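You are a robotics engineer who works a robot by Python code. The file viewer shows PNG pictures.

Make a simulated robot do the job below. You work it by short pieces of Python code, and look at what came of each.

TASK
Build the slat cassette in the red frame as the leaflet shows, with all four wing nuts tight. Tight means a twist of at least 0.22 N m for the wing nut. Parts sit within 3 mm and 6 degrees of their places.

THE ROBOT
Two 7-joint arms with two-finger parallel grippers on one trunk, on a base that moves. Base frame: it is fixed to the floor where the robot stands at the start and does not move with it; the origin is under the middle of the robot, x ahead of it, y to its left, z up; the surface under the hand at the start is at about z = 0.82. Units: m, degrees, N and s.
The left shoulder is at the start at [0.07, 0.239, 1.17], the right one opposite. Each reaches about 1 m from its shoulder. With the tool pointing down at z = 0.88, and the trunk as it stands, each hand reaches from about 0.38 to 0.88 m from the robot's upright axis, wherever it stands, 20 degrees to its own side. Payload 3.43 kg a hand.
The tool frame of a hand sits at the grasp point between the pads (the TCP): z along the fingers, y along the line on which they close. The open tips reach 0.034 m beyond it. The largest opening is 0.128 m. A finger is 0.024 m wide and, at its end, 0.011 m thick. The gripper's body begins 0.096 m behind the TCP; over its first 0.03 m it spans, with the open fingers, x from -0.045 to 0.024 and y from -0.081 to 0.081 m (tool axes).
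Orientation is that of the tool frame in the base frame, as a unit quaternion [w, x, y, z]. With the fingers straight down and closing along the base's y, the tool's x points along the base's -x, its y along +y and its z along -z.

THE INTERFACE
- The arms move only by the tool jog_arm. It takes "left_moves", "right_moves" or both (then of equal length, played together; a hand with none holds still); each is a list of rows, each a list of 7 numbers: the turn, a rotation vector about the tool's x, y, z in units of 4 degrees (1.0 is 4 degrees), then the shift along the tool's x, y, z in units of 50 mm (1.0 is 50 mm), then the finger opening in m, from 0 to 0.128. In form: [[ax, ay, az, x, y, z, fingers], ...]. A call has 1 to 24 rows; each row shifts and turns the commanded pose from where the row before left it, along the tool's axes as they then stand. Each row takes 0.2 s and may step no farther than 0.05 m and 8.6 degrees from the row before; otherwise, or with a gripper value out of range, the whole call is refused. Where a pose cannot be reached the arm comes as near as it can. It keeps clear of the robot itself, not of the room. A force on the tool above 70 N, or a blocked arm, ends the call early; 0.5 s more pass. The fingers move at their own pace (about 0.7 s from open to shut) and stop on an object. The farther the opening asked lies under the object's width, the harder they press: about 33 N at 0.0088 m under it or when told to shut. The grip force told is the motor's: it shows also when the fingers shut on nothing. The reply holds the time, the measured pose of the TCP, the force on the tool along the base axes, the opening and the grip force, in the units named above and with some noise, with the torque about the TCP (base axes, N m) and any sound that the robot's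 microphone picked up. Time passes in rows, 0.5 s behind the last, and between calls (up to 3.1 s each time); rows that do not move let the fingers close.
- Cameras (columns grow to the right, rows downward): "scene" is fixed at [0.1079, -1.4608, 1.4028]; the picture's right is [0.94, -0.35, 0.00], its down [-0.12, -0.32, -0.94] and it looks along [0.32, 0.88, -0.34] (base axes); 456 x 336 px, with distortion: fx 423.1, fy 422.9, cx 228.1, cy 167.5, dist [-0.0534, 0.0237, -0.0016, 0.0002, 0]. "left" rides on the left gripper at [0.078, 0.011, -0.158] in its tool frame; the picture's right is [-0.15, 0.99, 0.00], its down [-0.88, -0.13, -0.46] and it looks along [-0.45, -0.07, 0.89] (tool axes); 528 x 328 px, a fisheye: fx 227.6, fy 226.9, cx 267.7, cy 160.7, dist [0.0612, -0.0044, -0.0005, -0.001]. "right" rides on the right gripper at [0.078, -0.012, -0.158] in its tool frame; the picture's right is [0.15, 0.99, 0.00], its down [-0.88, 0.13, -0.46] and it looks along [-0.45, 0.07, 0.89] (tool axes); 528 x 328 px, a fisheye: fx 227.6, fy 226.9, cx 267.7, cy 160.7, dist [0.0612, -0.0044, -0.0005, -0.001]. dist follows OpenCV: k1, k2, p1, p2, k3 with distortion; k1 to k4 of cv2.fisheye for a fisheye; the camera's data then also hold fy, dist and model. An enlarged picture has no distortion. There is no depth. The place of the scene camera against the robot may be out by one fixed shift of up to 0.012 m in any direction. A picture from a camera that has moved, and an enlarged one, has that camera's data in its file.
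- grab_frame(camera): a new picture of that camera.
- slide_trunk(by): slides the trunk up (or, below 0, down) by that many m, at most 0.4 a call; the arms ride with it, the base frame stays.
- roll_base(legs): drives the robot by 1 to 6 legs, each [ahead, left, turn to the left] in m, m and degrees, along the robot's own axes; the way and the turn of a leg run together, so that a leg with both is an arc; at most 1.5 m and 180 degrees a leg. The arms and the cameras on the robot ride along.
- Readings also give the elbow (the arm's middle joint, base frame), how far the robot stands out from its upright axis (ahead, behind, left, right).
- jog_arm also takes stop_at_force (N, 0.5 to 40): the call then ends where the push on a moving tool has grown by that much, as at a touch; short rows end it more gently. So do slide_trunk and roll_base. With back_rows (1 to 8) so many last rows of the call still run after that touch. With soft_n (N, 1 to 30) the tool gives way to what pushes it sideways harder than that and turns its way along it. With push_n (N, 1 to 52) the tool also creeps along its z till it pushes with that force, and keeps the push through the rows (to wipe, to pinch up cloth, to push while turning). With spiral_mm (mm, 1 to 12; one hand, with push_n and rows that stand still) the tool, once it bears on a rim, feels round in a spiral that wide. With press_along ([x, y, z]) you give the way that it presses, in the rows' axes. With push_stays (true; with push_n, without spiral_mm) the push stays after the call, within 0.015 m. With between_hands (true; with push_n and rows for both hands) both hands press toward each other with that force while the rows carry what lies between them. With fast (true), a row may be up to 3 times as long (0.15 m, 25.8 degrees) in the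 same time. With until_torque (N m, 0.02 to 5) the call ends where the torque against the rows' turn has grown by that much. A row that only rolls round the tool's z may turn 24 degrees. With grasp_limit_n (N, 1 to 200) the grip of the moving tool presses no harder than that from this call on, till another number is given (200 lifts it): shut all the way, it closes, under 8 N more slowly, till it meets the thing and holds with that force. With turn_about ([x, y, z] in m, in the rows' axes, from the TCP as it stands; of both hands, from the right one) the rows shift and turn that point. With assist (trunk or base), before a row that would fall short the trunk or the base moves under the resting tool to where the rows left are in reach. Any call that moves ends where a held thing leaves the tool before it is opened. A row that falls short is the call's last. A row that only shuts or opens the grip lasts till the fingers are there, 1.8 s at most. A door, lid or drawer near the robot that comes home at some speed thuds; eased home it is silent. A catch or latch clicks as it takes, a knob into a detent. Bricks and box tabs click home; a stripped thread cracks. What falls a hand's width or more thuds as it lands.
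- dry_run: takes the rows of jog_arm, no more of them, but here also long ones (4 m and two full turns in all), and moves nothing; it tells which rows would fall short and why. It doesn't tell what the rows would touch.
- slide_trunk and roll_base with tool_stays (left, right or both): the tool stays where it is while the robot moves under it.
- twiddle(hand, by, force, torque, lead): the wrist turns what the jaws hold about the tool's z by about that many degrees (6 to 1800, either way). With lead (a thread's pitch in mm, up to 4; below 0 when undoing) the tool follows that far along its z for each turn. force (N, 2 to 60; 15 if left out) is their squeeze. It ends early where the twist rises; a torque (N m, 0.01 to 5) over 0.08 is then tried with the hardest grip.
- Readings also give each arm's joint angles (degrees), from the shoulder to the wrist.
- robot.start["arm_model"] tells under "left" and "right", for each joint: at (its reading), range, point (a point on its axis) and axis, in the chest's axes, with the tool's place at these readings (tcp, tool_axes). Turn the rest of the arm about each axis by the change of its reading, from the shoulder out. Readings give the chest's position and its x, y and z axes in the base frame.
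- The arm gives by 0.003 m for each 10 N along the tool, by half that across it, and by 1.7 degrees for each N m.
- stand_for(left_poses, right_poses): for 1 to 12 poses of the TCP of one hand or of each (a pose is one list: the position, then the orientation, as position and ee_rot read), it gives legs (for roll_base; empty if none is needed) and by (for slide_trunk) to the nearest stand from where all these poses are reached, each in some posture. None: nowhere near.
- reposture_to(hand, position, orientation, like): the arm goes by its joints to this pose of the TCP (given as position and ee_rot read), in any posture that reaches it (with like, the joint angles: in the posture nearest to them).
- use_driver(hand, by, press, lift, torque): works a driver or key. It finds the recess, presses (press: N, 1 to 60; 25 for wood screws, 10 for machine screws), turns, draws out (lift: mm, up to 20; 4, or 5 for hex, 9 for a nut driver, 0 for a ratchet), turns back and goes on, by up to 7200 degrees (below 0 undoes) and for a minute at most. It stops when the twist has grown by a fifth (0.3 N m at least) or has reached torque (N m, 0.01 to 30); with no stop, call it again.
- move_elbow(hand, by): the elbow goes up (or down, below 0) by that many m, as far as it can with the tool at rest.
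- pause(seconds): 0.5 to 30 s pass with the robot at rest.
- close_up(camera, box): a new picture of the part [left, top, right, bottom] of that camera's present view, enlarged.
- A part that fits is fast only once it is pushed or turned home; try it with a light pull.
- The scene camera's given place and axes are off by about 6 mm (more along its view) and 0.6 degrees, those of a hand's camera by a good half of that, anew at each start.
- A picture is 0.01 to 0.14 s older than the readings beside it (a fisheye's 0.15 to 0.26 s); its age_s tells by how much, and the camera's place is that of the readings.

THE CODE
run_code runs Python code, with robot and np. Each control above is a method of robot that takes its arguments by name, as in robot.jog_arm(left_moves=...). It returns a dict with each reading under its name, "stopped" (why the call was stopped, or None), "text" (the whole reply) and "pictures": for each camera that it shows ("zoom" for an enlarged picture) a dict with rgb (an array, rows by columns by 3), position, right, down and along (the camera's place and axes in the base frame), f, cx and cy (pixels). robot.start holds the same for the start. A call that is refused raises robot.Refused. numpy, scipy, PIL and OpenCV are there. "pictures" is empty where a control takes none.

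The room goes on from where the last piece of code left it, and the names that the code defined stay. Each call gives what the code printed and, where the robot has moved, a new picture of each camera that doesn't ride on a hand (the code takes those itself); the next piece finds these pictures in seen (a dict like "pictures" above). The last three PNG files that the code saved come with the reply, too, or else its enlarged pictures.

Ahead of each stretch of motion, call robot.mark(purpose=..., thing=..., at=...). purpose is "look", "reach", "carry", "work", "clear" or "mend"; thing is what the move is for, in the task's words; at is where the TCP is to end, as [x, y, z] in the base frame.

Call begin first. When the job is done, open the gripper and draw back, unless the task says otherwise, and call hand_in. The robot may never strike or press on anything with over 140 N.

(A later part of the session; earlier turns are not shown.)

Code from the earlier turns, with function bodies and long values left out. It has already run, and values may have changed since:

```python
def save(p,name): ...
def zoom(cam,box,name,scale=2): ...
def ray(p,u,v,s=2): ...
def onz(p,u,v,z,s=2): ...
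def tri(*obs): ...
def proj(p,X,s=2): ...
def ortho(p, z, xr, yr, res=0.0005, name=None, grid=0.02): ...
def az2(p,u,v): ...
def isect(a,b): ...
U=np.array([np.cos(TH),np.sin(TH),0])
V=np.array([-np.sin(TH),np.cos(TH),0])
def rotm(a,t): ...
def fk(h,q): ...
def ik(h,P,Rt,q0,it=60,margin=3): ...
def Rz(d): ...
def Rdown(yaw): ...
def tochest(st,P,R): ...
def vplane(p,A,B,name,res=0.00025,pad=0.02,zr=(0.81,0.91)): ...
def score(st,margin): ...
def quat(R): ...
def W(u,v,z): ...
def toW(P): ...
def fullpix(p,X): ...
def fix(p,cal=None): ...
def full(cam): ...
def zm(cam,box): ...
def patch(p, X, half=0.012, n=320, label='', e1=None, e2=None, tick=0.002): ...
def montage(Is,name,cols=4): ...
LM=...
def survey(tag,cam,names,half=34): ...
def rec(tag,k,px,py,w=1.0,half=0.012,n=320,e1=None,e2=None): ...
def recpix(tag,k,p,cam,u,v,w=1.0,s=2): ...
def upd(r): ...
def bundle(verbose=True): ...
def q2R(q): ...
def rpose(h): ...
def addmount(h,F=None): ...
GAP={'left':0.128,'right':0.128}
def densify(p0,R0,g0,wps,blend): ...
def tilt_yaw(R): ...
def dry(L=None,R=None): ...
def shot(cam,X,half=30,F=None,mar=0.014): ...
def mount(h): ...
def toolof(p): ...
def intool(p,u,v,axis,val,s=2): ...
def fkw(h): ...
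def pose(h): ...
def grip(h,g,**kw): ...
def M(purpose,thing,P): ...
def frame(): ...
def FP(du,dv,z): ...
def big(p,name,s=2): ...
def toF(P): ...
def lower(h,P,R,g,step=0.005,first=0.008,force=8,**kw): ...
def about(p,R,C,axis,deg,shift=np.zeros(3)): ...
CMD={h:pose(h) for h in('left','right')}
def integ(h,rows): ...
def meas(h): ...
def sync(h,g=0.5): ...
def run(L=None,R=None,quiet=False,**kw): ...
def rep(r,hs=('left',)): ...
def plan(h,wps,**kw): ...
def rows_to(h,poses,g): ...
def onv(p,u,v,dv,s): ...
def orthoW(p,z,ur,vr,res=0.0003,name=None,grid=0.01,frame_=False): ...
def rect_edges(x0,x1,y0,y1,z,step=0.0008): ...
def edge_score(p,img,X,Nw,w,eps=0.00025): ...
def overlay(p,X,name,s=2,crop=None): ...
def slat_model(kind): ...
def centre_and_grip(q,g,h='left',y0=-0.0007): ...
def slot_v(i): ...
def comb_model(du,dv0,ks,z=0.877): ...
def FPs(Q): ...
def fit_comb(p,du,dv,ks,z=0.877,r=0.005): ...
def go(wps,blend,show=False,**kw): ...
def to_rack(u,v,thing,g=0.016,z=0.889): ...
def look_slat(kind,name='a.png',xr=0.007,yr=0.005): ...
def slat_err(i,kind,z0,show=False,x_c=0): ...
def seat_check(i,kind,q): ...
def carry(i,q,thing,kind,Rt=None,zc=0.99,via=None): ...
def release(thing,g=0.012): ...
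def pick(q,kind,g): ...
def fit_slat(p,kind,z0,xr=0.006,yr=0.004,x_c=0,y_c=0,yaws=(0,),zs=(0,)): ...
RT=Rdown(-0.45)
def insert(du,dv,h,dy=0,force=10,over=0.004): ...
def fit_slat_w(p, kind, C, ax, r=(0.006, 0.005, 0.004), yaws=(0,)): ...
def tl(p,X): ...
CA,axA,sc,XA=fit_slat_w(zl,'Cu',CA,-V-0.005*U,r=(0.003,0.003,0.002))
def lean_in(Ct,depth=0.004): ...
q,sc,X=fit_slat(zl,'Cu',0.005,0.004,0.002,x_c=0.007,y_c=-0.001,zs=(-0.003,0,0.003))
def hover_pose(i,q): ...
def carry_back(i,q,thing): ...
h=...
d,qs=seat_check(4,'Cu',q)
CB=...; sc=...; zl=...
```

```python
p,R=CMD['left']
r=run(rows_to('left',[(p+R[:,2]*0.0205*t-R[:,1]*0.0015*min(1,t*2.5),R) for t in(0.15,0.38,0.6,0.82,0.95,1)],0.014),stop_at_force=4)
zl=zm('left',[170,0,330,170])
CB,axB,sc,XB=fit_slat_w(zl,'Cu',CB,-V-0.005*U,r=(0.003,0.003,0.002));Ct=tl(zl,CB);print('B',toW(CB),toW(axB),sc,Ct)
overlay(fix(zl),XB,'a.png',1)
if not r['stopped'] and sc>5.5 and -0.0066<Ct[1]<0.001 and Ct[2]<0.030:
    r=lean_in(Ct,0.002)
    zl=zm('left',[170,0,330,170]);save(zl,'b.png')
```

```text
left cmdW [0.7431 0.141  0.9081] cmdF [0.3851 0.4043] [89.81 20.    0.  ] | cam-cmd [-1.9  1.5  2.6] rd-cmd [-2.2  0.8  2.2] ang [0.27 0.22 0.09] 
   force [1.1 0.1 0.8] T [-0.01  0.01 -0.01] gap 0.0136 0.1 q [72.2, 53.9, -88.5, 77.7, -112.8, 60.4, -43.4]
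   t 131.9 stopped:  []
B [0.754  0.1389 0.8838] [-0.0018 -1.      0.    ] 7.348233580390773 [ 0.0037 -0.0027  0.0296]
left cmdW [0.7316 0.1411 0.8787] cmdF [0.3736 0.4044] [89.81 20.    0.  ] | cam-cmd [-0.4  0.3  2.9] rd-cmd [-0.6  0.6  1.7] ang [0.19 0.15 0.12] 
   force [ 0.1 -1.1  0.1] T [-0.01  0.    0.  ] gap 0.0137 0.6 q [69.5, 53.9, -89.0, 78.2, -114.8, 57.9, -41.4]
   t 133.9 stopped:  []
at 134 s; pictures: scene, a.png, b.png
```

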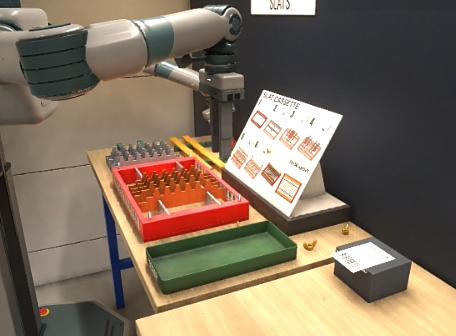

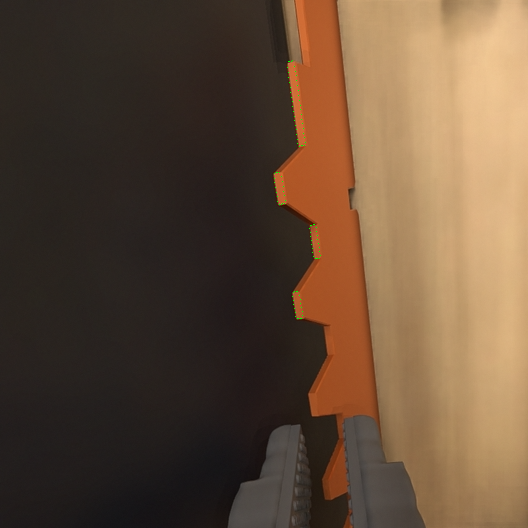

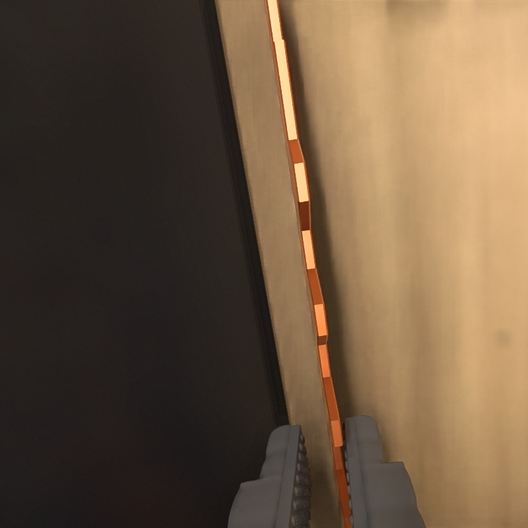

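```python
r=grip('left',0.0)
zl=zm('left',[195,0,335,130]);q,sc,X=fit_slat(zl,'Cu',0.002,0.004,0.002,x_c=0.004,y_c=-0.001,zs=(-0.003,0,0.003));print(q,sc)
if sc>8 and abs(q[1]+0.001)<0.0006: en,ef,h=carry_back(2,q,'copper slat 6')
```

```text
left cmdW [0.7316 0.1411 0.8787] cmdF [0.3736 0.4044] [89.81 20.    0.  ] | cam-cmd [-0.4  0.6  2.5] rd-cmd [-0.6  0.9  1.4] ang [0.14 0.07 0.14] 
   force [-1.  -0.3  0.6] T [-0.05  0.01 -0.04] gap 0.0027 33.1 q [69.5, 53.9, -89.0, 78.1, -114.8, 57.9, -41.5]
   t 134.6 stopped:  []
[ 0.0033 -0.001  -0.0008  0.0009] 12.855954365532675
left cmdW [ 0.3603 -0.1641  0.9502] cmdF [0.003  0.0983] [-0.45  0.   -0.  ] | cam-cmd [ 1.2 -0.8  1.6] rd-cmd [ 2.4 -0.1  1.4] ang [0.22 0.3  0.08] 
   force [-0.2 -0.2 -3. ] T [0.01 0.01 0.04] gap 0.0026 33.1 q [78.7, 29.2, -97.8, 125.2, -106.3, 85.1, -66.8]
   t 139.2 stopped:  []
slat [ 0.0033 -0.0011 -0.0006  0.0007] 10.1 near [-0.0011 -0.0006 -0.0007  0.0013] 8.2 far [-0.0022 -0.0004 -0.0001  0.    ] 5.2 
 err near [-0.98  0.73] far [-2.07  1.17] above comb 7.1 tilt [-0.23  0.3   0.08]
at 139 s; pictures: scene, a.png
```

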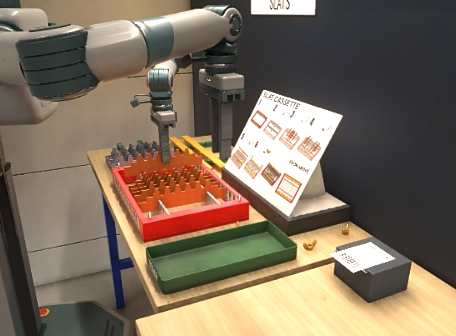

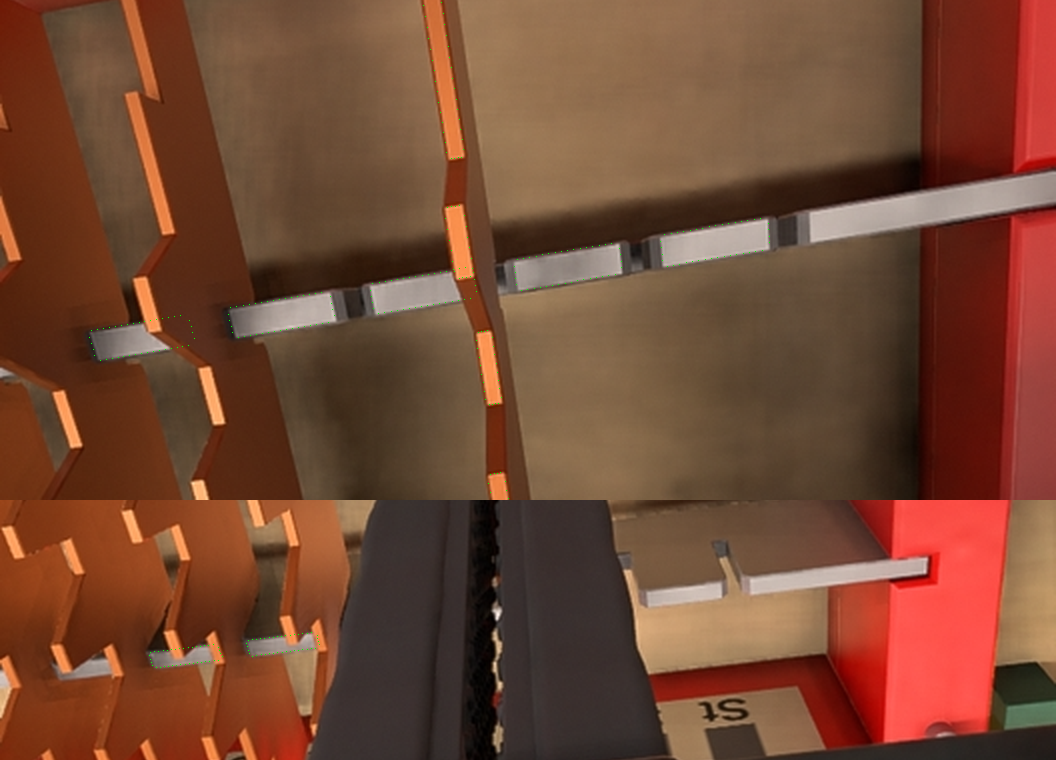

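```python
def to_steel(k,thing,g=0.016):
    p,R=CMD['left'];P=W(0.3465,STV+0.0283*k,0.888);Rg=Rdown(-0.3);M('reach',thing,P)
    v0=toW(p)[1];v1=toW(P)[1];wps=[(p+[0,0,0.066],R,GAP['left'])];bl=[(0.028,0.05)]
    if v1-v0>0.25 and v1>0.06: wps.append((W(0.378,0.02,0.972),Rg,g));bl.append(0.1)
    wps+=[(P+U*0.015+[0,0,0.08],Rg,g),(P,Rg,g)];bl.append((0.045,0.03))
    return go(wps,bl)
STV=0.0248
r=insert(-0.0007,0,h);d,qs=seat_check(2,'Cu',q)
if d<-0.034:
    release('copper slat 6')
    to_steel(0,'steel slat 1')
    q,sc=look_slat('St')
```

```text
left cmdW [ 0.3596 -0.1641  0.9032] cmdF [0.0023 0.0983] [-0.45  0.   -0.  ] | cam-cmd [ 1.7 -1.4  6.8] rd-cmd [0.3 0.1 5.9] ang [ 0.07  0.26 -0.01] 
   force [-1.   0.4  4.8] T [-0.    0.22 -0.07] gap 0.0026 33.0 q [75.0, 28.8, -100.8, 122.4, -111.4, 82.3, -67.8]
   t 141.7 stopped:  []
seat depth mm -35.2 in hand [ 0.0033 -0.0009 -0.0007 -0.0003] 10.1 8.6 err [-0.4 -0.2]
left cmdW [0.3465 0.0248 0.888 ] cmdF [-0.0112  0.2872] [-0.3  0.  -0. ] | cam-cmd [-2.3 -0.7  2.7] rd-cmd [0.5 0.2 1.6] ang [-0.06  0.11  0.06] 
   force [ 0.9 -0.3  1.2] T [-0.02 -0.02 -0.02] gap 0.0156 0.0 q [71.6, 56.9, -105.3, 136.5, -120.2, 77.2, -79.8]
   t 145.9 stopped:  []
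in hand [-0.0017  0.0024 -0.0017 -0.0003] 10.5
at 146 s; pictures: scene, a.png
```

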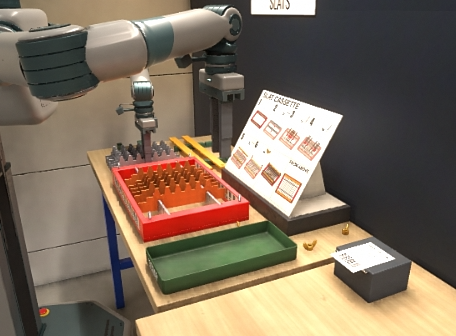

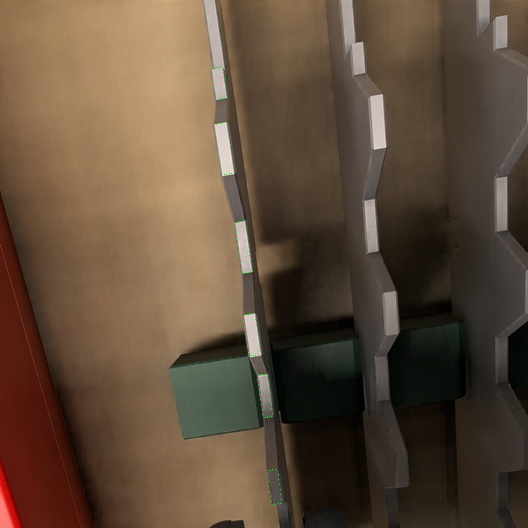

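```python
def carry_steel(i,q,thing):
    p,R=CMD['left'];Pd=hover_pose(i,q);M('carry',thing,FP(0,slot_v(i),0.909))
    P1=p+U*0.028;P1[2]=0.997;P2=Pd.copy();P2[2]=0.997
    v0=toW(p)[1];v1=toW(Pd)[1];wps=[(p+[0,0,0.03],R,0),(P1,R,0)];bl=[0.015,(0.028,0.04)]
    if v0>0.08: wps.append((W(0.378,0.0,0.997),RT,0));bl.append(0.08)
    wps+=[(P2,RT,0),(Pd,RT,0)];bl.append((0.02,0.018))
    go(wps,bl)
    return slat_err(i,'St',q[2],True,q[0])
q=pick(q,'St',0.016)
en,ef,h=carry_steel(11,q,'steel slat 1')
```

```text
left cmdW [0.3465 0.0275 0.888 ] cmdF [-0.0112  0.2899] [-0.3  0.  -0. ] | cam-cmd [ 2.2 -0.5  1.6] rd-cmd [ 0.1 -0.5  2.3] ang [0.04 0.14 0.3 ] 
   force [-1.1  2.4  1.6] T [ 0.13 -0.01  0.03] gap 0.0029 33.0 q [71.6, 57.2, -105.3, 136.4, -120.0, 77.2, -80.0]
   t 146.7 stopped:  []
in hand [-0.0014 -0.0012 -0.002   0.0008] 10.9
left cmdW [ 0.355  -0.4161  0.949 ] cmdF [-0.0017 -0.1537] [-0.45  0.   -0.  ] | cam-cmd [ 1.8 -0.9  0.6] rd-cmd [1.2 0.5 1.4] ang [0.17 0.01 0.16] 
   force [ 0.   0.2 -3.5] T [ 0.01 -0.01 -0.02] gap 0.0029 33.2 q [79.1, -4.1, -96.0, 87.0, -101.0, 84.3, -72.0]
   t 151.0 stopped:  []
slat [-0.0014 -0.0009 -0.0019 -0.0008] 8.9 near [-0.0025 -0.0001 -0.     -0.0003] 8.7 far [-0.0026 -0.0003 -0.      0.0006] 6.0 
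 err near [-2.6   1.13] far [-2.67  1.17] above comb 5.6 tilt [-0.28  0.01  0.16]
at 151 s; pictures: scene, a.png
```

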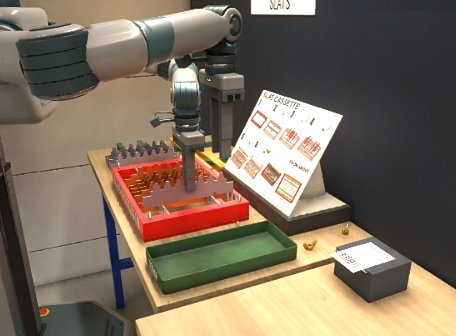

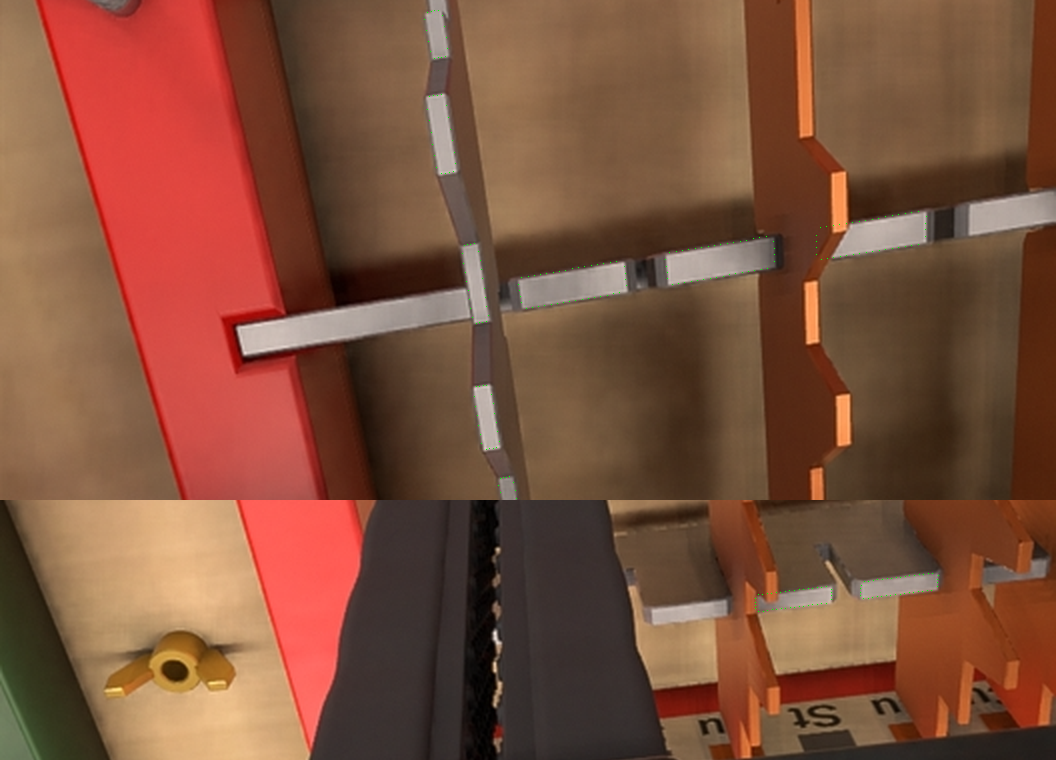

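```python
STV=0.0272
r=insert(-0.002,0,h);d,qs=seat_check(11,'St',q)
if d<-0.034:
    release('steel slat 1')
    to_steel(1,'steel slat 2')
    q,sc=look_slat('St')
```

```text
left cmdW [ 0.353  -0.4161  0.9034] cmdF [-0.0037 -0.1537] [-0.45  0.   -0.  ] | cam-cmd [ 2.  -0.4  3.8] rd-cmd [ 1.7 -0.3  3.9] ang [0.07 0.02 0.12] 
   force [1.  0.1 4. ] T [ 0.03 -0.05 -0.01] gap 0.0029 33.2 q [75.8, -4.4, -98.6, 84.8, -103.8, 81.5, -72.9]
   t 153.5 stopped:  []
seat depth mm -35.7 in hand [-0.0014 -0.0009 -0.0019 -0.0015] 8.7 8.3 err [-0.4 -0.6]
left cmdW [0.3465 0.0555 0.888 ] cmdF [-0.0113  0.3179] [-0.3  0.  -0. ] | cam-cmd [-0.4  1.3  1.7] rd-cmd [-1.2  2.2  1.7] ang [0.06 0.39 0.37] 
   force [ 0.1 -0.6  0.1] T [ 0.02  0.03 -0.02] gap 0.0156 0.1 q [70.9, 62.0, -106.3, 137.0, -121.7, 75.4, -83.5]
   t 159.3 stopped:  []
in hand [-0.002  -0.0029 -0.0024 -0.0006] 10.3
at 159 s; pictures: scene, a.png
```

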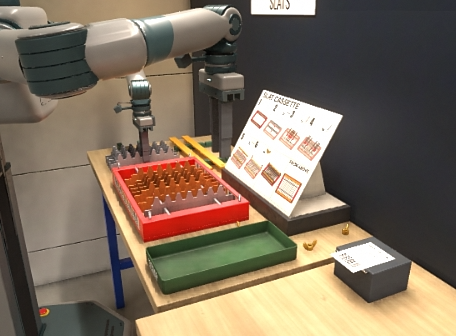

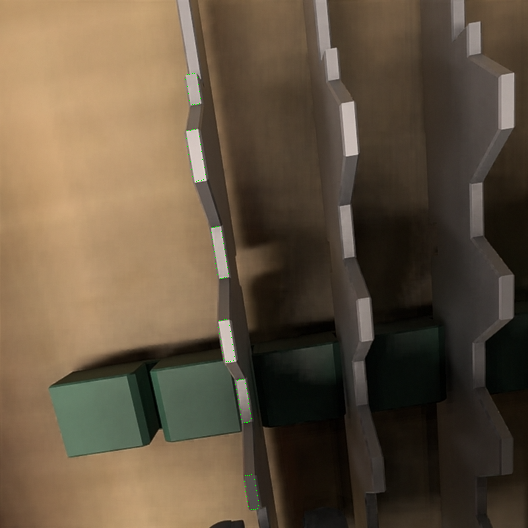

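```python
def pick(q,kind,g):
    p,R=CMD['left'];dy=q[1]+0.001
    rows=(rows_to('left',[(p+R@np.array([0,dy*0.7,0]),R)],g) if abs(dy)>0.0023 else [])+[[0,0,0,0,0,0,0.0]]
    r=run(rows);q,sc=look_slat(kind,None,0.007,0.002);return q
def hover_pose(i,q): return FP(q[0]-0.0003-0.00018*i*(i>6),slot_v(i)+0.0003,0.877+0.003+0.069+q[2]+0.001)
STV=0.0262
q=pick(q,'St',0.016)
en,ef,h=carry_steel(10,q,'steel slat 2')
```

```text
left cmdW [0.3465 0.0555 0.888 ] cmdF [-0.0113  0.3179] [-0.3  0.  -0. ] | cam-cmd [-1.3  1.7  1. ] rd-cmd [-1.5  1.2  2. ] ang [0.03 0.39 0.18] 
   force [ 0.7 -1.3  1.9] T [-0.02  0.09  0.05] gap 0.0027 33.4 q [70.9, 61.9, -106.3, 136.9, -121.7, 75.3, -83.4]
   t 159.8 stopped:  []
in hand [-0.0023 -0.0011 -0.0021  0.0002] 10.3
left cmdW [ 0.3523 -0.3881  0.9479] cmdF [-0.0044 -0.1257] [-0.45  0.   -0.  ] | cam-cmd [-0.1  0.3 -0. ] rd-cmd [-0.7  1.4 -0.8] ang [0.16 0.26 0.23] 
   force [ 0.4 -0.1 -3.3] T [-0.05  0.    0.  ] gap 0.0027 33.2 q [79.7, -0.5, -97.3, 93.3, -101.1, 83.8, -68.9]
   t 164.1 stopped:  []
slat [-0.0023 -0.001  -0.0021  0.0002] 8.9 near [-0.0015 -0.0001 -0.0003 -0.0009] 7.9 far [-0.0022 -0.001   0.     -0.0007] 5.3 
 err near [ 1.75 -0.17] far [ 1.11 -0.64] above comb 4.2 tilt [-0.29  0.26  0.23]
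at 164 s; pictures: scene, a.png
```

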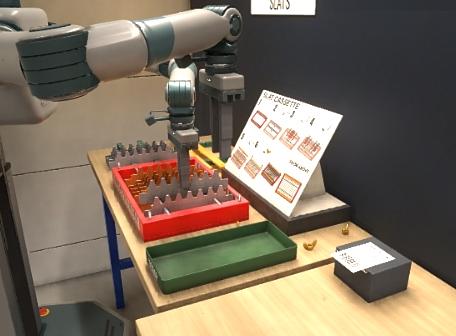

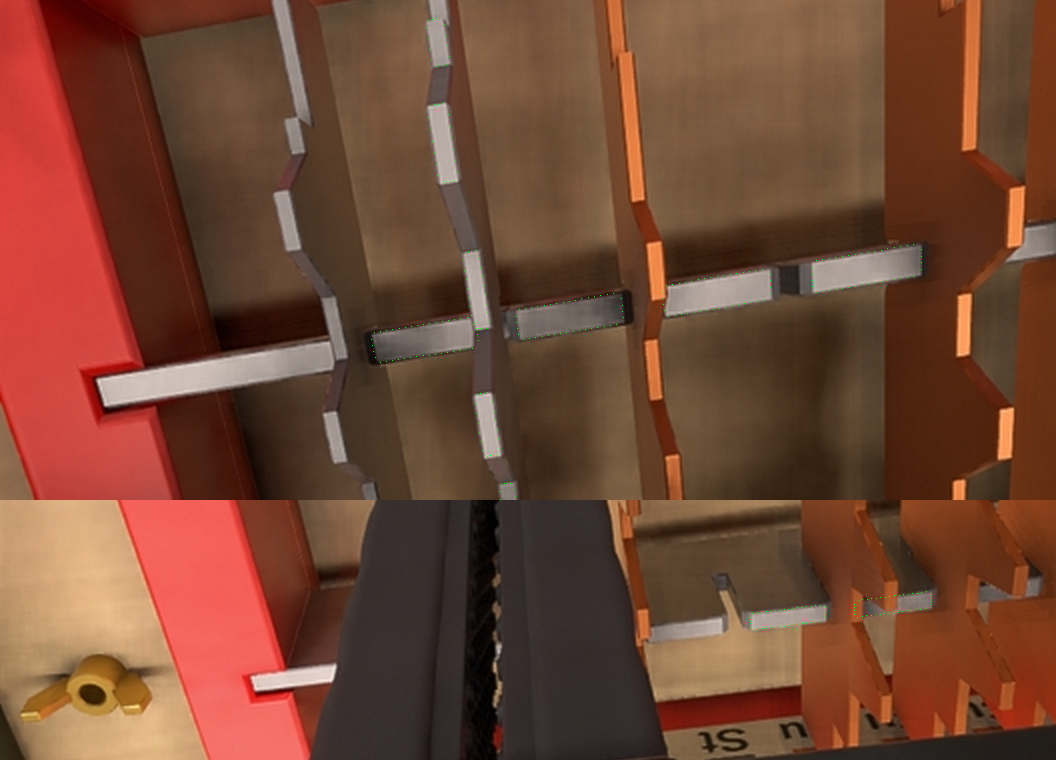

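```python
def hover_pose(i,q): return FP(q[0]-0.0007,slot_v(i)+0.0003,0.877+0.003+0.069+q[2]+0.001)
def seat(i,en,ef,h,q):
    ev=(en[1]+ef[1])/2+0.0001
    du=0.65*(en[0]+0.0002) if abs(en[0]+0.0002)>0.0008 else 0;dv=0.4*ev if abs(ev)>0.0012 else 0
    r=insert(du,dv,h);d,qs=seat_check(i,'St',q);return d<-0.034
def next_steel(k,i):
    release('steel slat %d'%k);to_steel(k,'steel slat %d'%(k+1));q,sc=look_slat('St','b.png')
    if sc<7:raise RuntimeError('poor fit')
    q=pick(q,'St',0.016);return (q,)+carry_steel(i,q,'steel slat %d'%(k+1))
if seat(10,en,ef,h,q): q,en,ef,h=next_steel(2,8)
```

```text
left cmdW [ 0.3536 -0.3881  0.9036] cmdF [-0.0031 -0.1257] [-0.45  0.   -0.  ] | cam-cmd [0.7 0.6 4.2] rd-cmd [1.4 1.  4.3] ang [ 0.1   0.18 -0.01] 
   force [-1.7 -1.5  4.1] T [-0.07 -0.15  0.  ] gap 0.0027 32.8 q [76.6, -0.8, -99.7, 90.6, -104.1, 80.9, -70.5]
   t 166.8 stopped:  []
seat depth mm -35.7 in hand [-0.0023 -0.001  -0.0021 -0.0003] 9.2 9.5 err [-0.6 -0.2]
left cmdW [0.3465 0.0828 0.888 ] cmdF [-0.0114  0.3452] [-0.3  0.  -0. ] | cam-cmd [-1.3 -1.   1.9] rd-cmd [-0.3  0.4  1.6] ang [0.41 0.07 0.08] 
   force [-0.8 -0.8  0.4] T [ 0.01 -0.02 -0.02] gap 0.0151 0.1 q [72.0, 66.4, -107.4, 137.3, -121.1, 73.5, -86.9]
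   t 172.7 stopped:  []
in hand [-0.0023 -0.0005 -0.002   0.0074] 10.4
left cmdW [0.3465 0.0828 0.888 ] cmdF [-0.0114  0.3452] [-0.3  0.  -0. ] | cam-cmd [-0.9  0.9  1.8] rd-cmd [0.4 2.3 1.8] ang [0.38 0.02 0.28] 
   force [-0.2  2.7  1.1] T [ 0.14 -0.02 -0.11] gap 0.0029 33.3 q [72.1, 66.3, -107.4, 137.3, -121.0, 73.8, -87.0]
   t 173.3 stopped:  []
in hand [-0.0018 -0.0011 -0.0018  0.0045] 10.1
left cmdW [ 0.3544 -0.3321  0.9482] cmdF [-0.0025 -0.0697] [-0.45  0.   -0.  ] | cam-cmd [1.3 0.7 2. ] rd-cmd [1.6 1.4 1.6] ang [0.21 0.26 0.04] 
   force [-0.3 -0.8 -4.2] T [-0.01 -0.02  0.03] gap 0.0029 33.2 q [80.9, 6.8, -98.5, 103.2, -101.5, 83.0, -66.2]
   t 177.6 stopped:  []
slat [-0.0018 -0.001  -0.0019 -0.0005] 9.5 near [-0.0014 -0.0014 -0.0005 -0.001 ] 7.5 far [-0.0018 -0.002  -0.0004 -0.0001] 4.8 
 err near [-0.87 -1.6 ] far [-1.28 -2.07] above comb 6.6 tilt [-0.24  0.26  0.04]
at 178 s; pictures: scene, b.png, a.png
```

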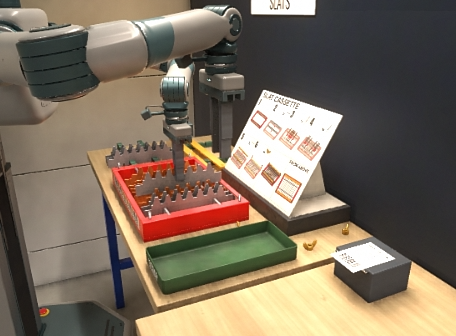

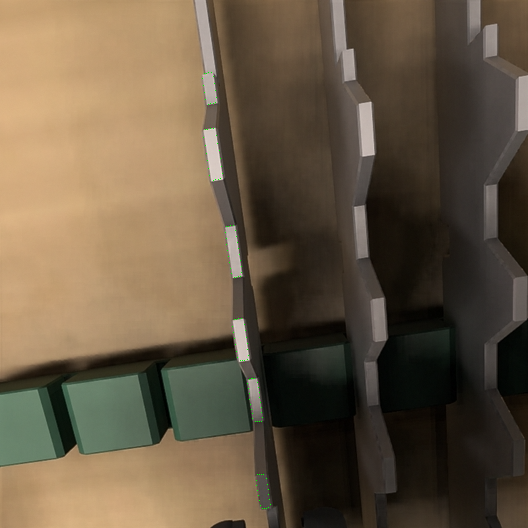

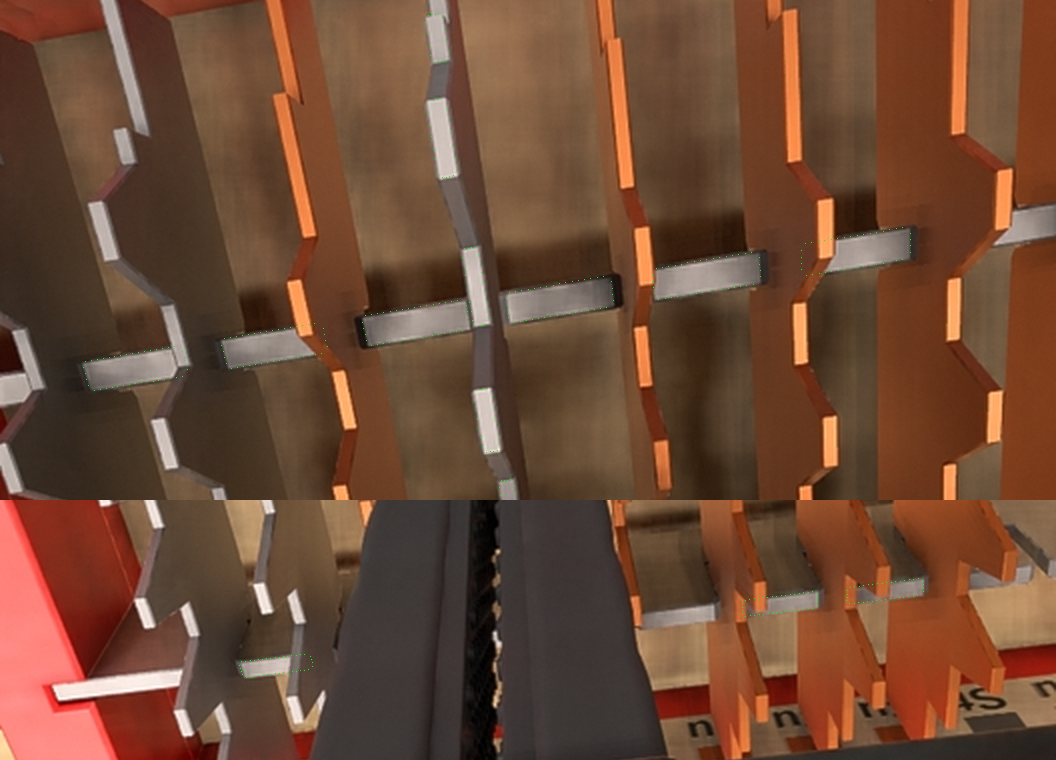

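```python
if seat(8,en,ef,h,q): q,en,ef,h=next_steel(3,3)
```

```text
left cmdW [ 0.3544 -0.3328  0.9016] cmdF [-0.0025 -0.0704] [-0.45  0.   -0.  ] | cam-cmd [ 1.3 -0.5  5.6] rd-cmd [0.4 0.6 6.2] ang [0.16 0.07 0.07] 
   force [0.3 1.3 5.3] T [ 0.03  0.34 -0.08] gap 0.0029 33.3 q [77.5, 6.1, -101.0, 100.2, -104.9, 80.5, -67.5]
   t 180.2 stopped:  []
seat depth mm -36.3 in hand [-0.0018 -0.001  -0.0019  0.0002] 10.0 7.6 err [-0.5  0.3]
left cmdW [0.3465 0.1111 0.888 ] cmdF [-0.0115  0.3735] [-0.3  0.  -0. ] | cam-cmd [ 0.2 -0.3  4.3] rd-cmd [-0.4 -0.2  3.8] ang [0.41 0.13 0.03] 
   force [1.4 0.6 0.4] T [-0.02  0.03 -0.02] gap 0.015 0.0 q [72.6, 71.0, -108.3, 137.3, -121.1, 71.7, -91.3]
   t 185.8 stopped:  []
in hand [-0.0021 -0.0012  0.0001  0.0071] 10.6
left cmdW [0.3465 0.1111 0.888 ] cmdF [-0.0115  0.3735] [-0.3  0.  -0. ] | cam-cmd [-0.5  0.1  4. ] rd-cmd [-0.5  0.5  3.9] ang [0.36 0.17 0.15] 
   force [-0.2  1.7  1.3] T [ 0.11 -0.13 -0.1 ] gap 0.0028 32.8 q [72.6, 71.0, -108.3, 137.3, -121.0, 71.8, -91.4]
   t 186.4 stopped:  []
in hand [-0.0018 -0.0012  0.0004  0.0049] 9.9
left cmdW [ 0.3547 -0.1921  0.9504] cmdF [-0.0025  0.0703] [-0.45  0.   -0.  ] | cam-cmd [-1.4 -2.4  2.6] rd-cmd [-1.2 -0.9  1.7] ang [0.18 0.04 0.19] 
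   force [ 0.1 -0.6 -2.8] T [ 0.01 -0.03  0.  ] gap 0.0028 32.9 q [81.8, 24.4, -100.9, 122.9, -104.5, 82.4, -63.9]
   t 189.4 stopped:  []
slat [-0.0018 -0.0009  0.0004 -0.0005] 9.2 near [-0.0029 -0.0013 -0.0005 -0.0074] 6.7 far [-0.0035 -0.0031 -0.0007 -0.009 ] 5.5 
 err near [0.56 1.42] far [-0.05 -0.12] above comb 7.1 tilt [-0.27  0.04  0.19]
at 189 s; pictures: scene, b.png, a.png
```

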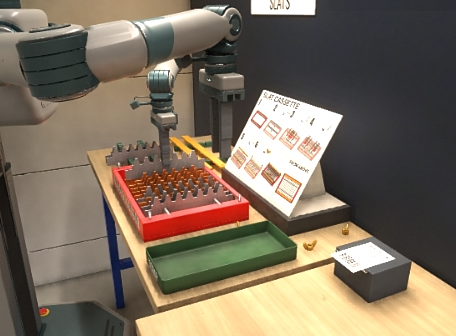

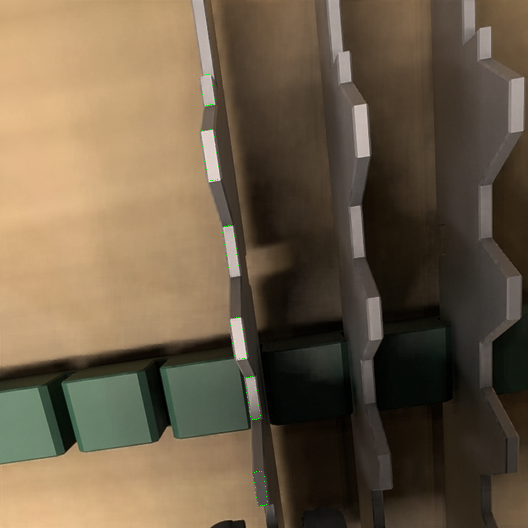

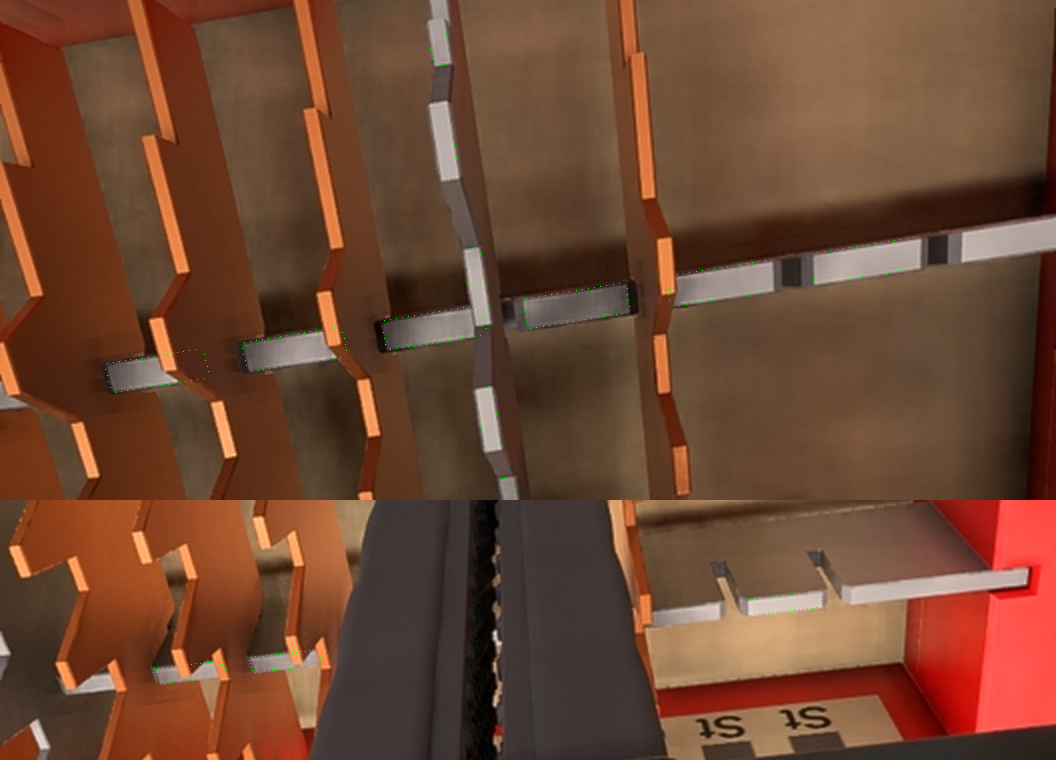

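```python
s1=zm('scene',[140,160,250,240]);big(s1,'b.png',3)
print(proj(fix(s1),[LM['sNR'],LM['sFR']],3))
en,ef,h=slat_err(3,'St',q[2],False,q[0])
```

```text
[[ 118.8282  648.5909]
 [1237.1963  432.1471]]
slat [-0.0018 -0.0009  0.0004 -0.0007] 9.6 near [-0.0029 -0.0013 -0.0005 -0.0075] 7.0 far [-0.0035 -0.0031 -0.0007 -0.009 ] 5.4 
 err near [0.56 1.42] far [-0.06 -0.15] above comb 7.2 tilt [-0.27  0.04  0.19]
at 189 s; pictures: b.png
```

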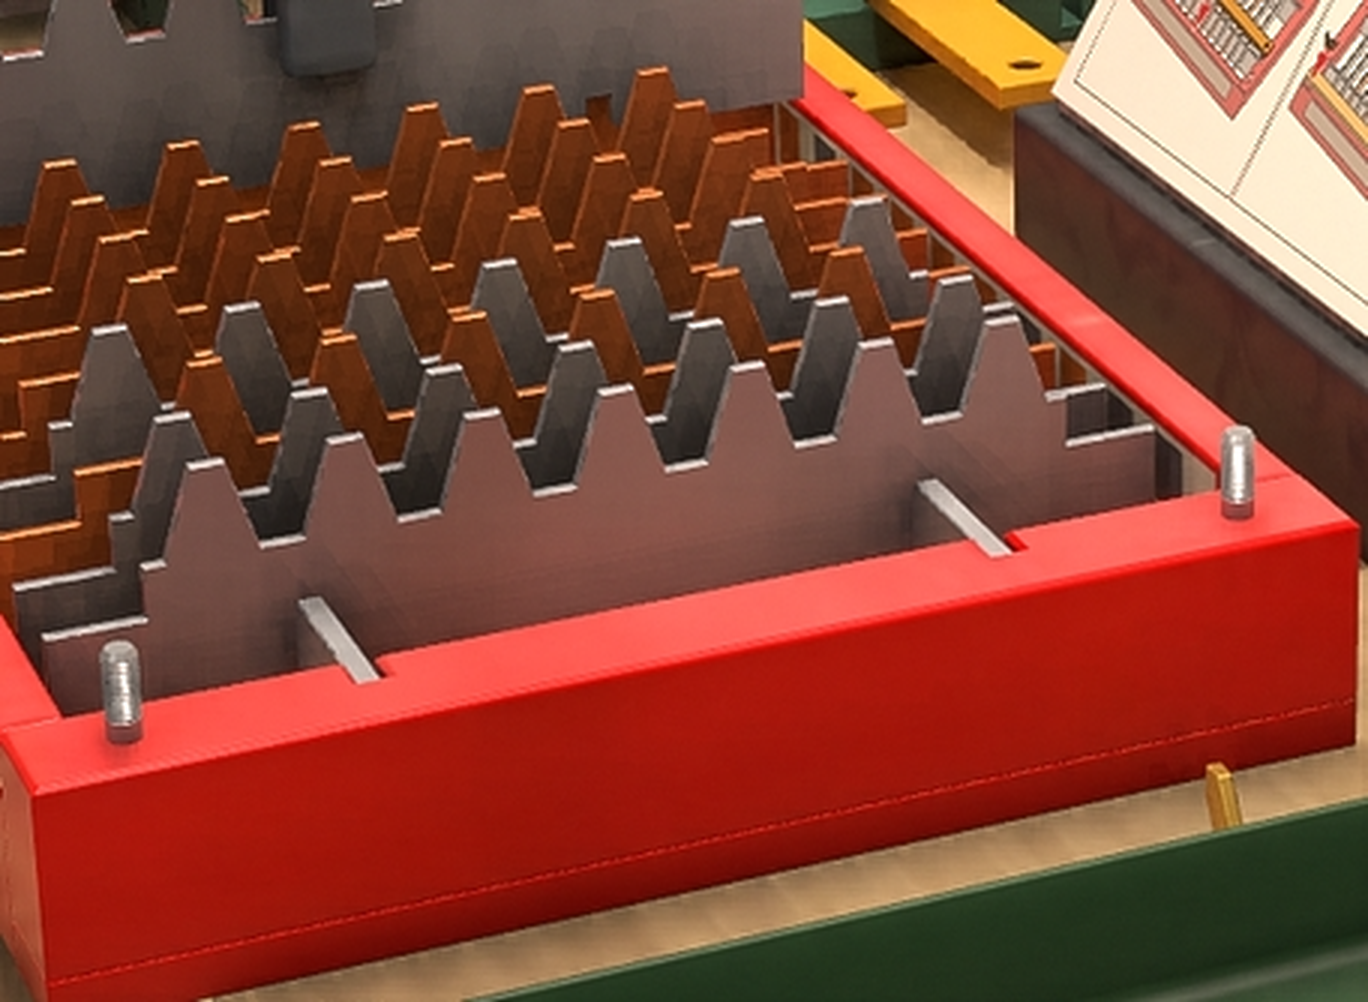

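```python
def seat(i,en,ef,h,q):
    ev=(en[1]+ef[1])/2+0.0001;dd=ef[1]-en[1]+0.0003
    du=0.65*(en[0]+0.0002) if abs(en[0]+0.0002)>0.0008 else 0;dv=0.4*ev if abs(ev)>0.0012 else 0
    dy=0.7*np.degrees(dd/0.15) if abs(dd)>0.0009 else 0
    r=insert(du,dv,h,dy);d,qs=seat_check(i,'St',q);return d<-0.034
if seat(3,en,ef,h,q): q,en,ef,h=next_steel(4,1)
```

```text
left cmdW [ 0.3547 -0.1921  0.9098] cmdF [-0.0025  0.0703] [-0.79  0.   -0.  ] | cam-cmd [ 1.5 -1.3  0.1] rd-cmd [ 0.3 -0.5 -0.1] ang [0.4  0.17 0.32] 
   force [-1.1  2.2 -4.4] T [ 0.08 -0.05  0.04] gap 0.0028 33.4 q [77.9, 24.0, -103.3, 120.1, -109.2, 80.5, -65.1]
   t 192.5 stopped: stopped in row 11 (left hand): the force on the tool changed by as much as was asked; the  []
seat depth mm -36.0 in hand [-0.0018 -0.0011  0.0004  0.0002] 9.7 7.7 err [-0.4  0.4]
left cmdW [0.3465 0.1394 0.888 ] cmdF [-0.0115  0.4018] [-0.3  0.  -0. ] | cam-cmd [-1.  -1.2  2.8] rd-cmd [-0.3  0.   1.9] ang [0.34 0.06 0.18] 
   force [-0.3  0.3  0.1] T [0.   0.   0.01] gap 0.0156 0.0 q [76.0, 75.3, -112.2, 137.2, -120.4, 69.5, -95.5]
   t 197.5 stopped:  []
in hand [-0.0038 -0.0007 -0.0015  0.0066] 10.5
left cmdW [0.3465 0.1394 0.888 ] cmdF [-0.0115  0.4018] [-0.3  0.  -0. ] | cam-cmd [-1.  -0.4  3. ] rd-cmd [-1.3  0.8  2.4] ang [0.28 0.05 0.31] 
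   force [-1.2  1.9 -0.2] T [ 0.12 -0.04 -0.09] gap 0.003 32.7 q [76.0, 75.3, -112.2, 137.2, -120.4, 69.7, -95.6]
   t 198.1 stopped:  []
in hand [-0.0031 -0.0012 -0.0013  0.004 ] 10.4
left cmdW [ 0.3535 -0.1361  0.9487] cmdF [-0.0038  0.1263] [-0.45  0.   -0.  ] | cam-cmd [ 0.2 -1.1 -0.8] rd-cmd [ 1.6 -1.1 -0.6] ang [0.15 0.08 0.01] 
   force [-0.1 -0.3 -3.8] T [0.   0.   0.03] gap 0.003 33.3 q [80.5, 32.4, -101.8, 128.6, -107.2, 82.1, -65.8]
   t 201.6 stopped:  []
slat [-0.0031 -0.001  -0.0012  0.0002] 9.3 near [-0.0015 -0.0001 -0.0006 -0.0005] 6.6 far [-0.0028 -0.0002 -0.     -0.0001] 4.8 
 err near [0.26 1.48] far [-1.02  1.89] above comb 3.6 tilt [-0.3   0.08  0.01]
at 202 s; pictures: scene, b.png, a.png
```

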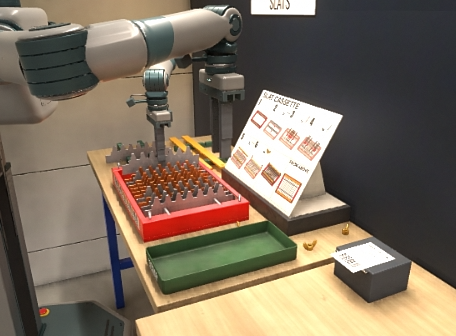

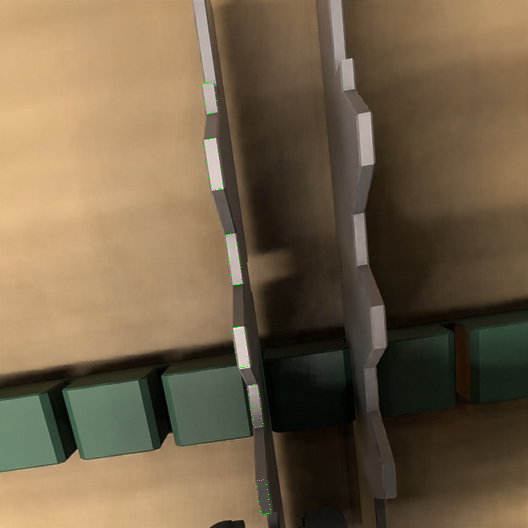

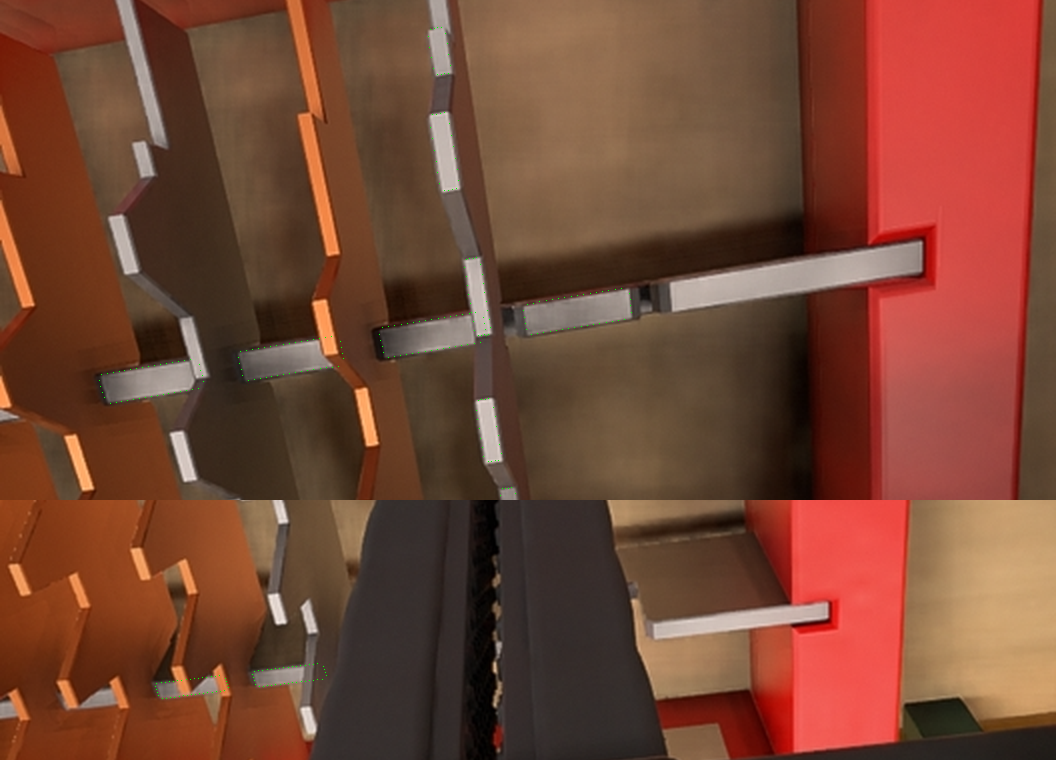

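```python
if seat(1,en,ef,h,q): q,en,ef,h=next_steel(5,0)
```

```text
left cmdW [ 0.3535 -0.1354  0.905 ] cmdF [-0.0038  0.127 ] [-0.45  0.   -0.  ] | cam-cmd [ 0.5 -0.9  3.1] rd-cmd [-0.1 -0.6  2.4] ang [ 0.12 -0.01 -0.11] 
   force [2.  0.7 3.3] T [ 0.01  0.38 -0.02] gap 0.003 33.2 q [77.4, 32.0, -104.6, 126.2, -111.8, 79.6, -66.6]
   t 204.3 stopped:  []
seat depth mm -36.2 in hand [-0.0032 -0.001  -0.0013 -0.0001] 10.0 8.3 err [ 0.2 -0. ]
left cmdW [0.3465 0.1677 0.888 ] cmdF [-0.0116  0.4301] [-0.3  0.  -0. ] | cam-cmd [-1.6 -1.7 -0.1] rd-cmd [-1.4  0.5 -0.1] ang [-0.01  0.04  0.11] 
   force [-0.2  0.5  0.2] T [ 0.03 -0.    0.02] gap 0.0157 0.1 q [72.8, 79.6, -110.0, 135.6, -120.4, 67.6, -101.4]
   t 209.2 stopped:  []
in hand [-0.0033 -0.0012 -0.004   0.0008] 9.6
left cmdW [0.3465 0.1677 0.888 ] cmdF [-0.0116  0.4301] [-0.3  0.  -0. ] | cam-cmd [-1.7  0.5  0.1] rd-cmd [-1.5  0.3  0.1] ang [0.3  0.07 0.22] 
   force [-1.2  2.1  2.2] T [ 0.08 -0.04 -0.1 ] gap 0.003 32.9 q [72.8, 79.6, -109.9, 135.5, -120.4, 67.7, -101.1]
   t 209.8 stopped:  []
in hand [-0.0032 -0.0012 -0.004   0.0024] 10.1
left cmdW [ 0.3535 -0.1081  0.946 ] cmdF [-0.0039  0.1543] [-0.45  0.   -0.  ] | cam-cmd [-1.3  0.  -0.3] rd-cmd [-0.6  1.1 -0.1] ang [0.05 0.16 0.28] 
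   force [-0.4 -0.8 -3.8] T [ 0.04 -0.   -0.03] gap 0.003 33.1 q [80.9, 36.4, -103.1, 131.5, -108.2, 81.6, -66.9]
   t 213.3 stopped:  []
slat [-0.0032 -0.0012 -0.0041  0.0014] 9.4 near [-0.0018 -0.0003 -0.0003 -0.0009] 6.7 far [-0.0024 -0.0015 -0.0001 -0.0002] 4.5 
 err near [ 1.45 -0.2 ] far [ 0.86 -0.5 ] above comb 4.0 tilt [-0.4   0.16  0.28]
at 213 s; pictures: scene, b.png, a.png
```

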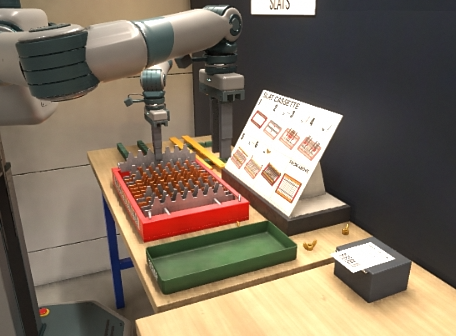

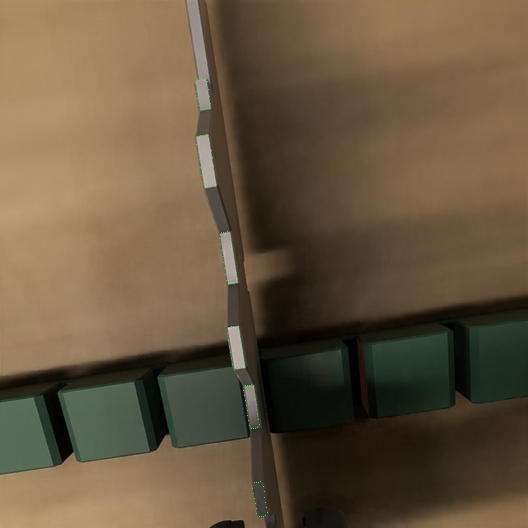

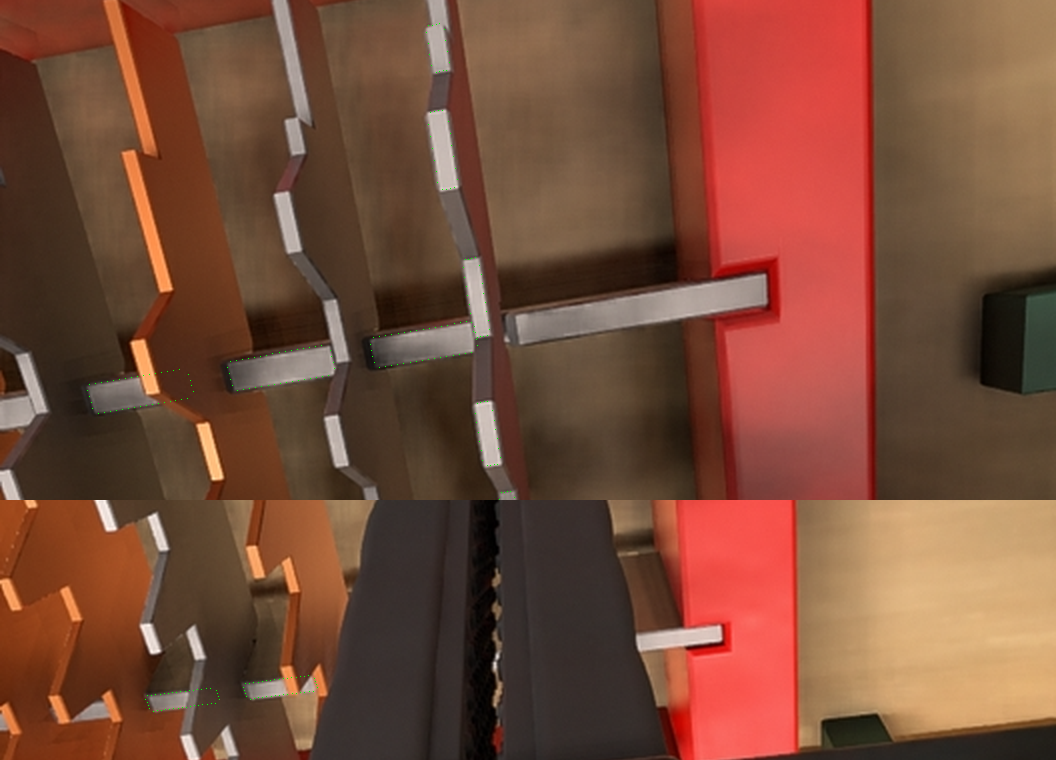

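```python
if seat(0,en,ef,h,q):
    release('steel slat 6')
    p,R=CMD['left'];P=W(0.537,0.1058,0.8775);Rg=Rdown(89.7);M('reach','first bar',P)
    go([(p+[0,0,0.066],R,0.012),(P+[0,0,0.085],Rg,0.043),(P,Rg,0.043)],[(0.022,0.04),(0.04,0.04)])
    zl=zm('left',[205,30,345,170]);big(zl,'a.png')
    s1=zm('scene',[175,125,235,169]);big(s1,'b.png',3)
```

```text
left cmdW [ 0.3546 -0.1081  0.902 ] cmdF [-0.0029  0.1543] [-0.45  0.   -0.  ] | cam-cmd [-0.3 -0.   3.3] rd-cmd [-1.2  0.5  2.8] ang [0.09 0.13 0.15] 
   force [ 0.6 -1.5  5.1] T [-0.02  0.16  0.01] gap 0.003 32.4 q [76.9, 35.9, -105.6, 128.4, -113.4, 79.1, -67.9]
   t 216.1 stopped:  []
seat depth mm -36.4 in hand [-0.0033 -0.0011 -0.0042 -0.0003] 9.9 6.7 err [-0. -0.]
left cmdW [0.537  0.1058 0.8775] cmdF [0.1791 0.3686] [89.7  0.  -0. ] | cam-cmd [-1.7  1.2  3.1] rd-cmd [-1.9  1.2  4. ] ang [0.37 0.07 0.1 ] 
   force [-0.2  0.6  0.7] T [-0.03 -0.03  0.01] gap 0.0429 0.1 q [73.7, 61.0, -98.6, 104.7, -104.4, 70.1, -26.9]
   t 221.4 stopped:  []
at 221 s; pictures: scene, a.png, b.png
```

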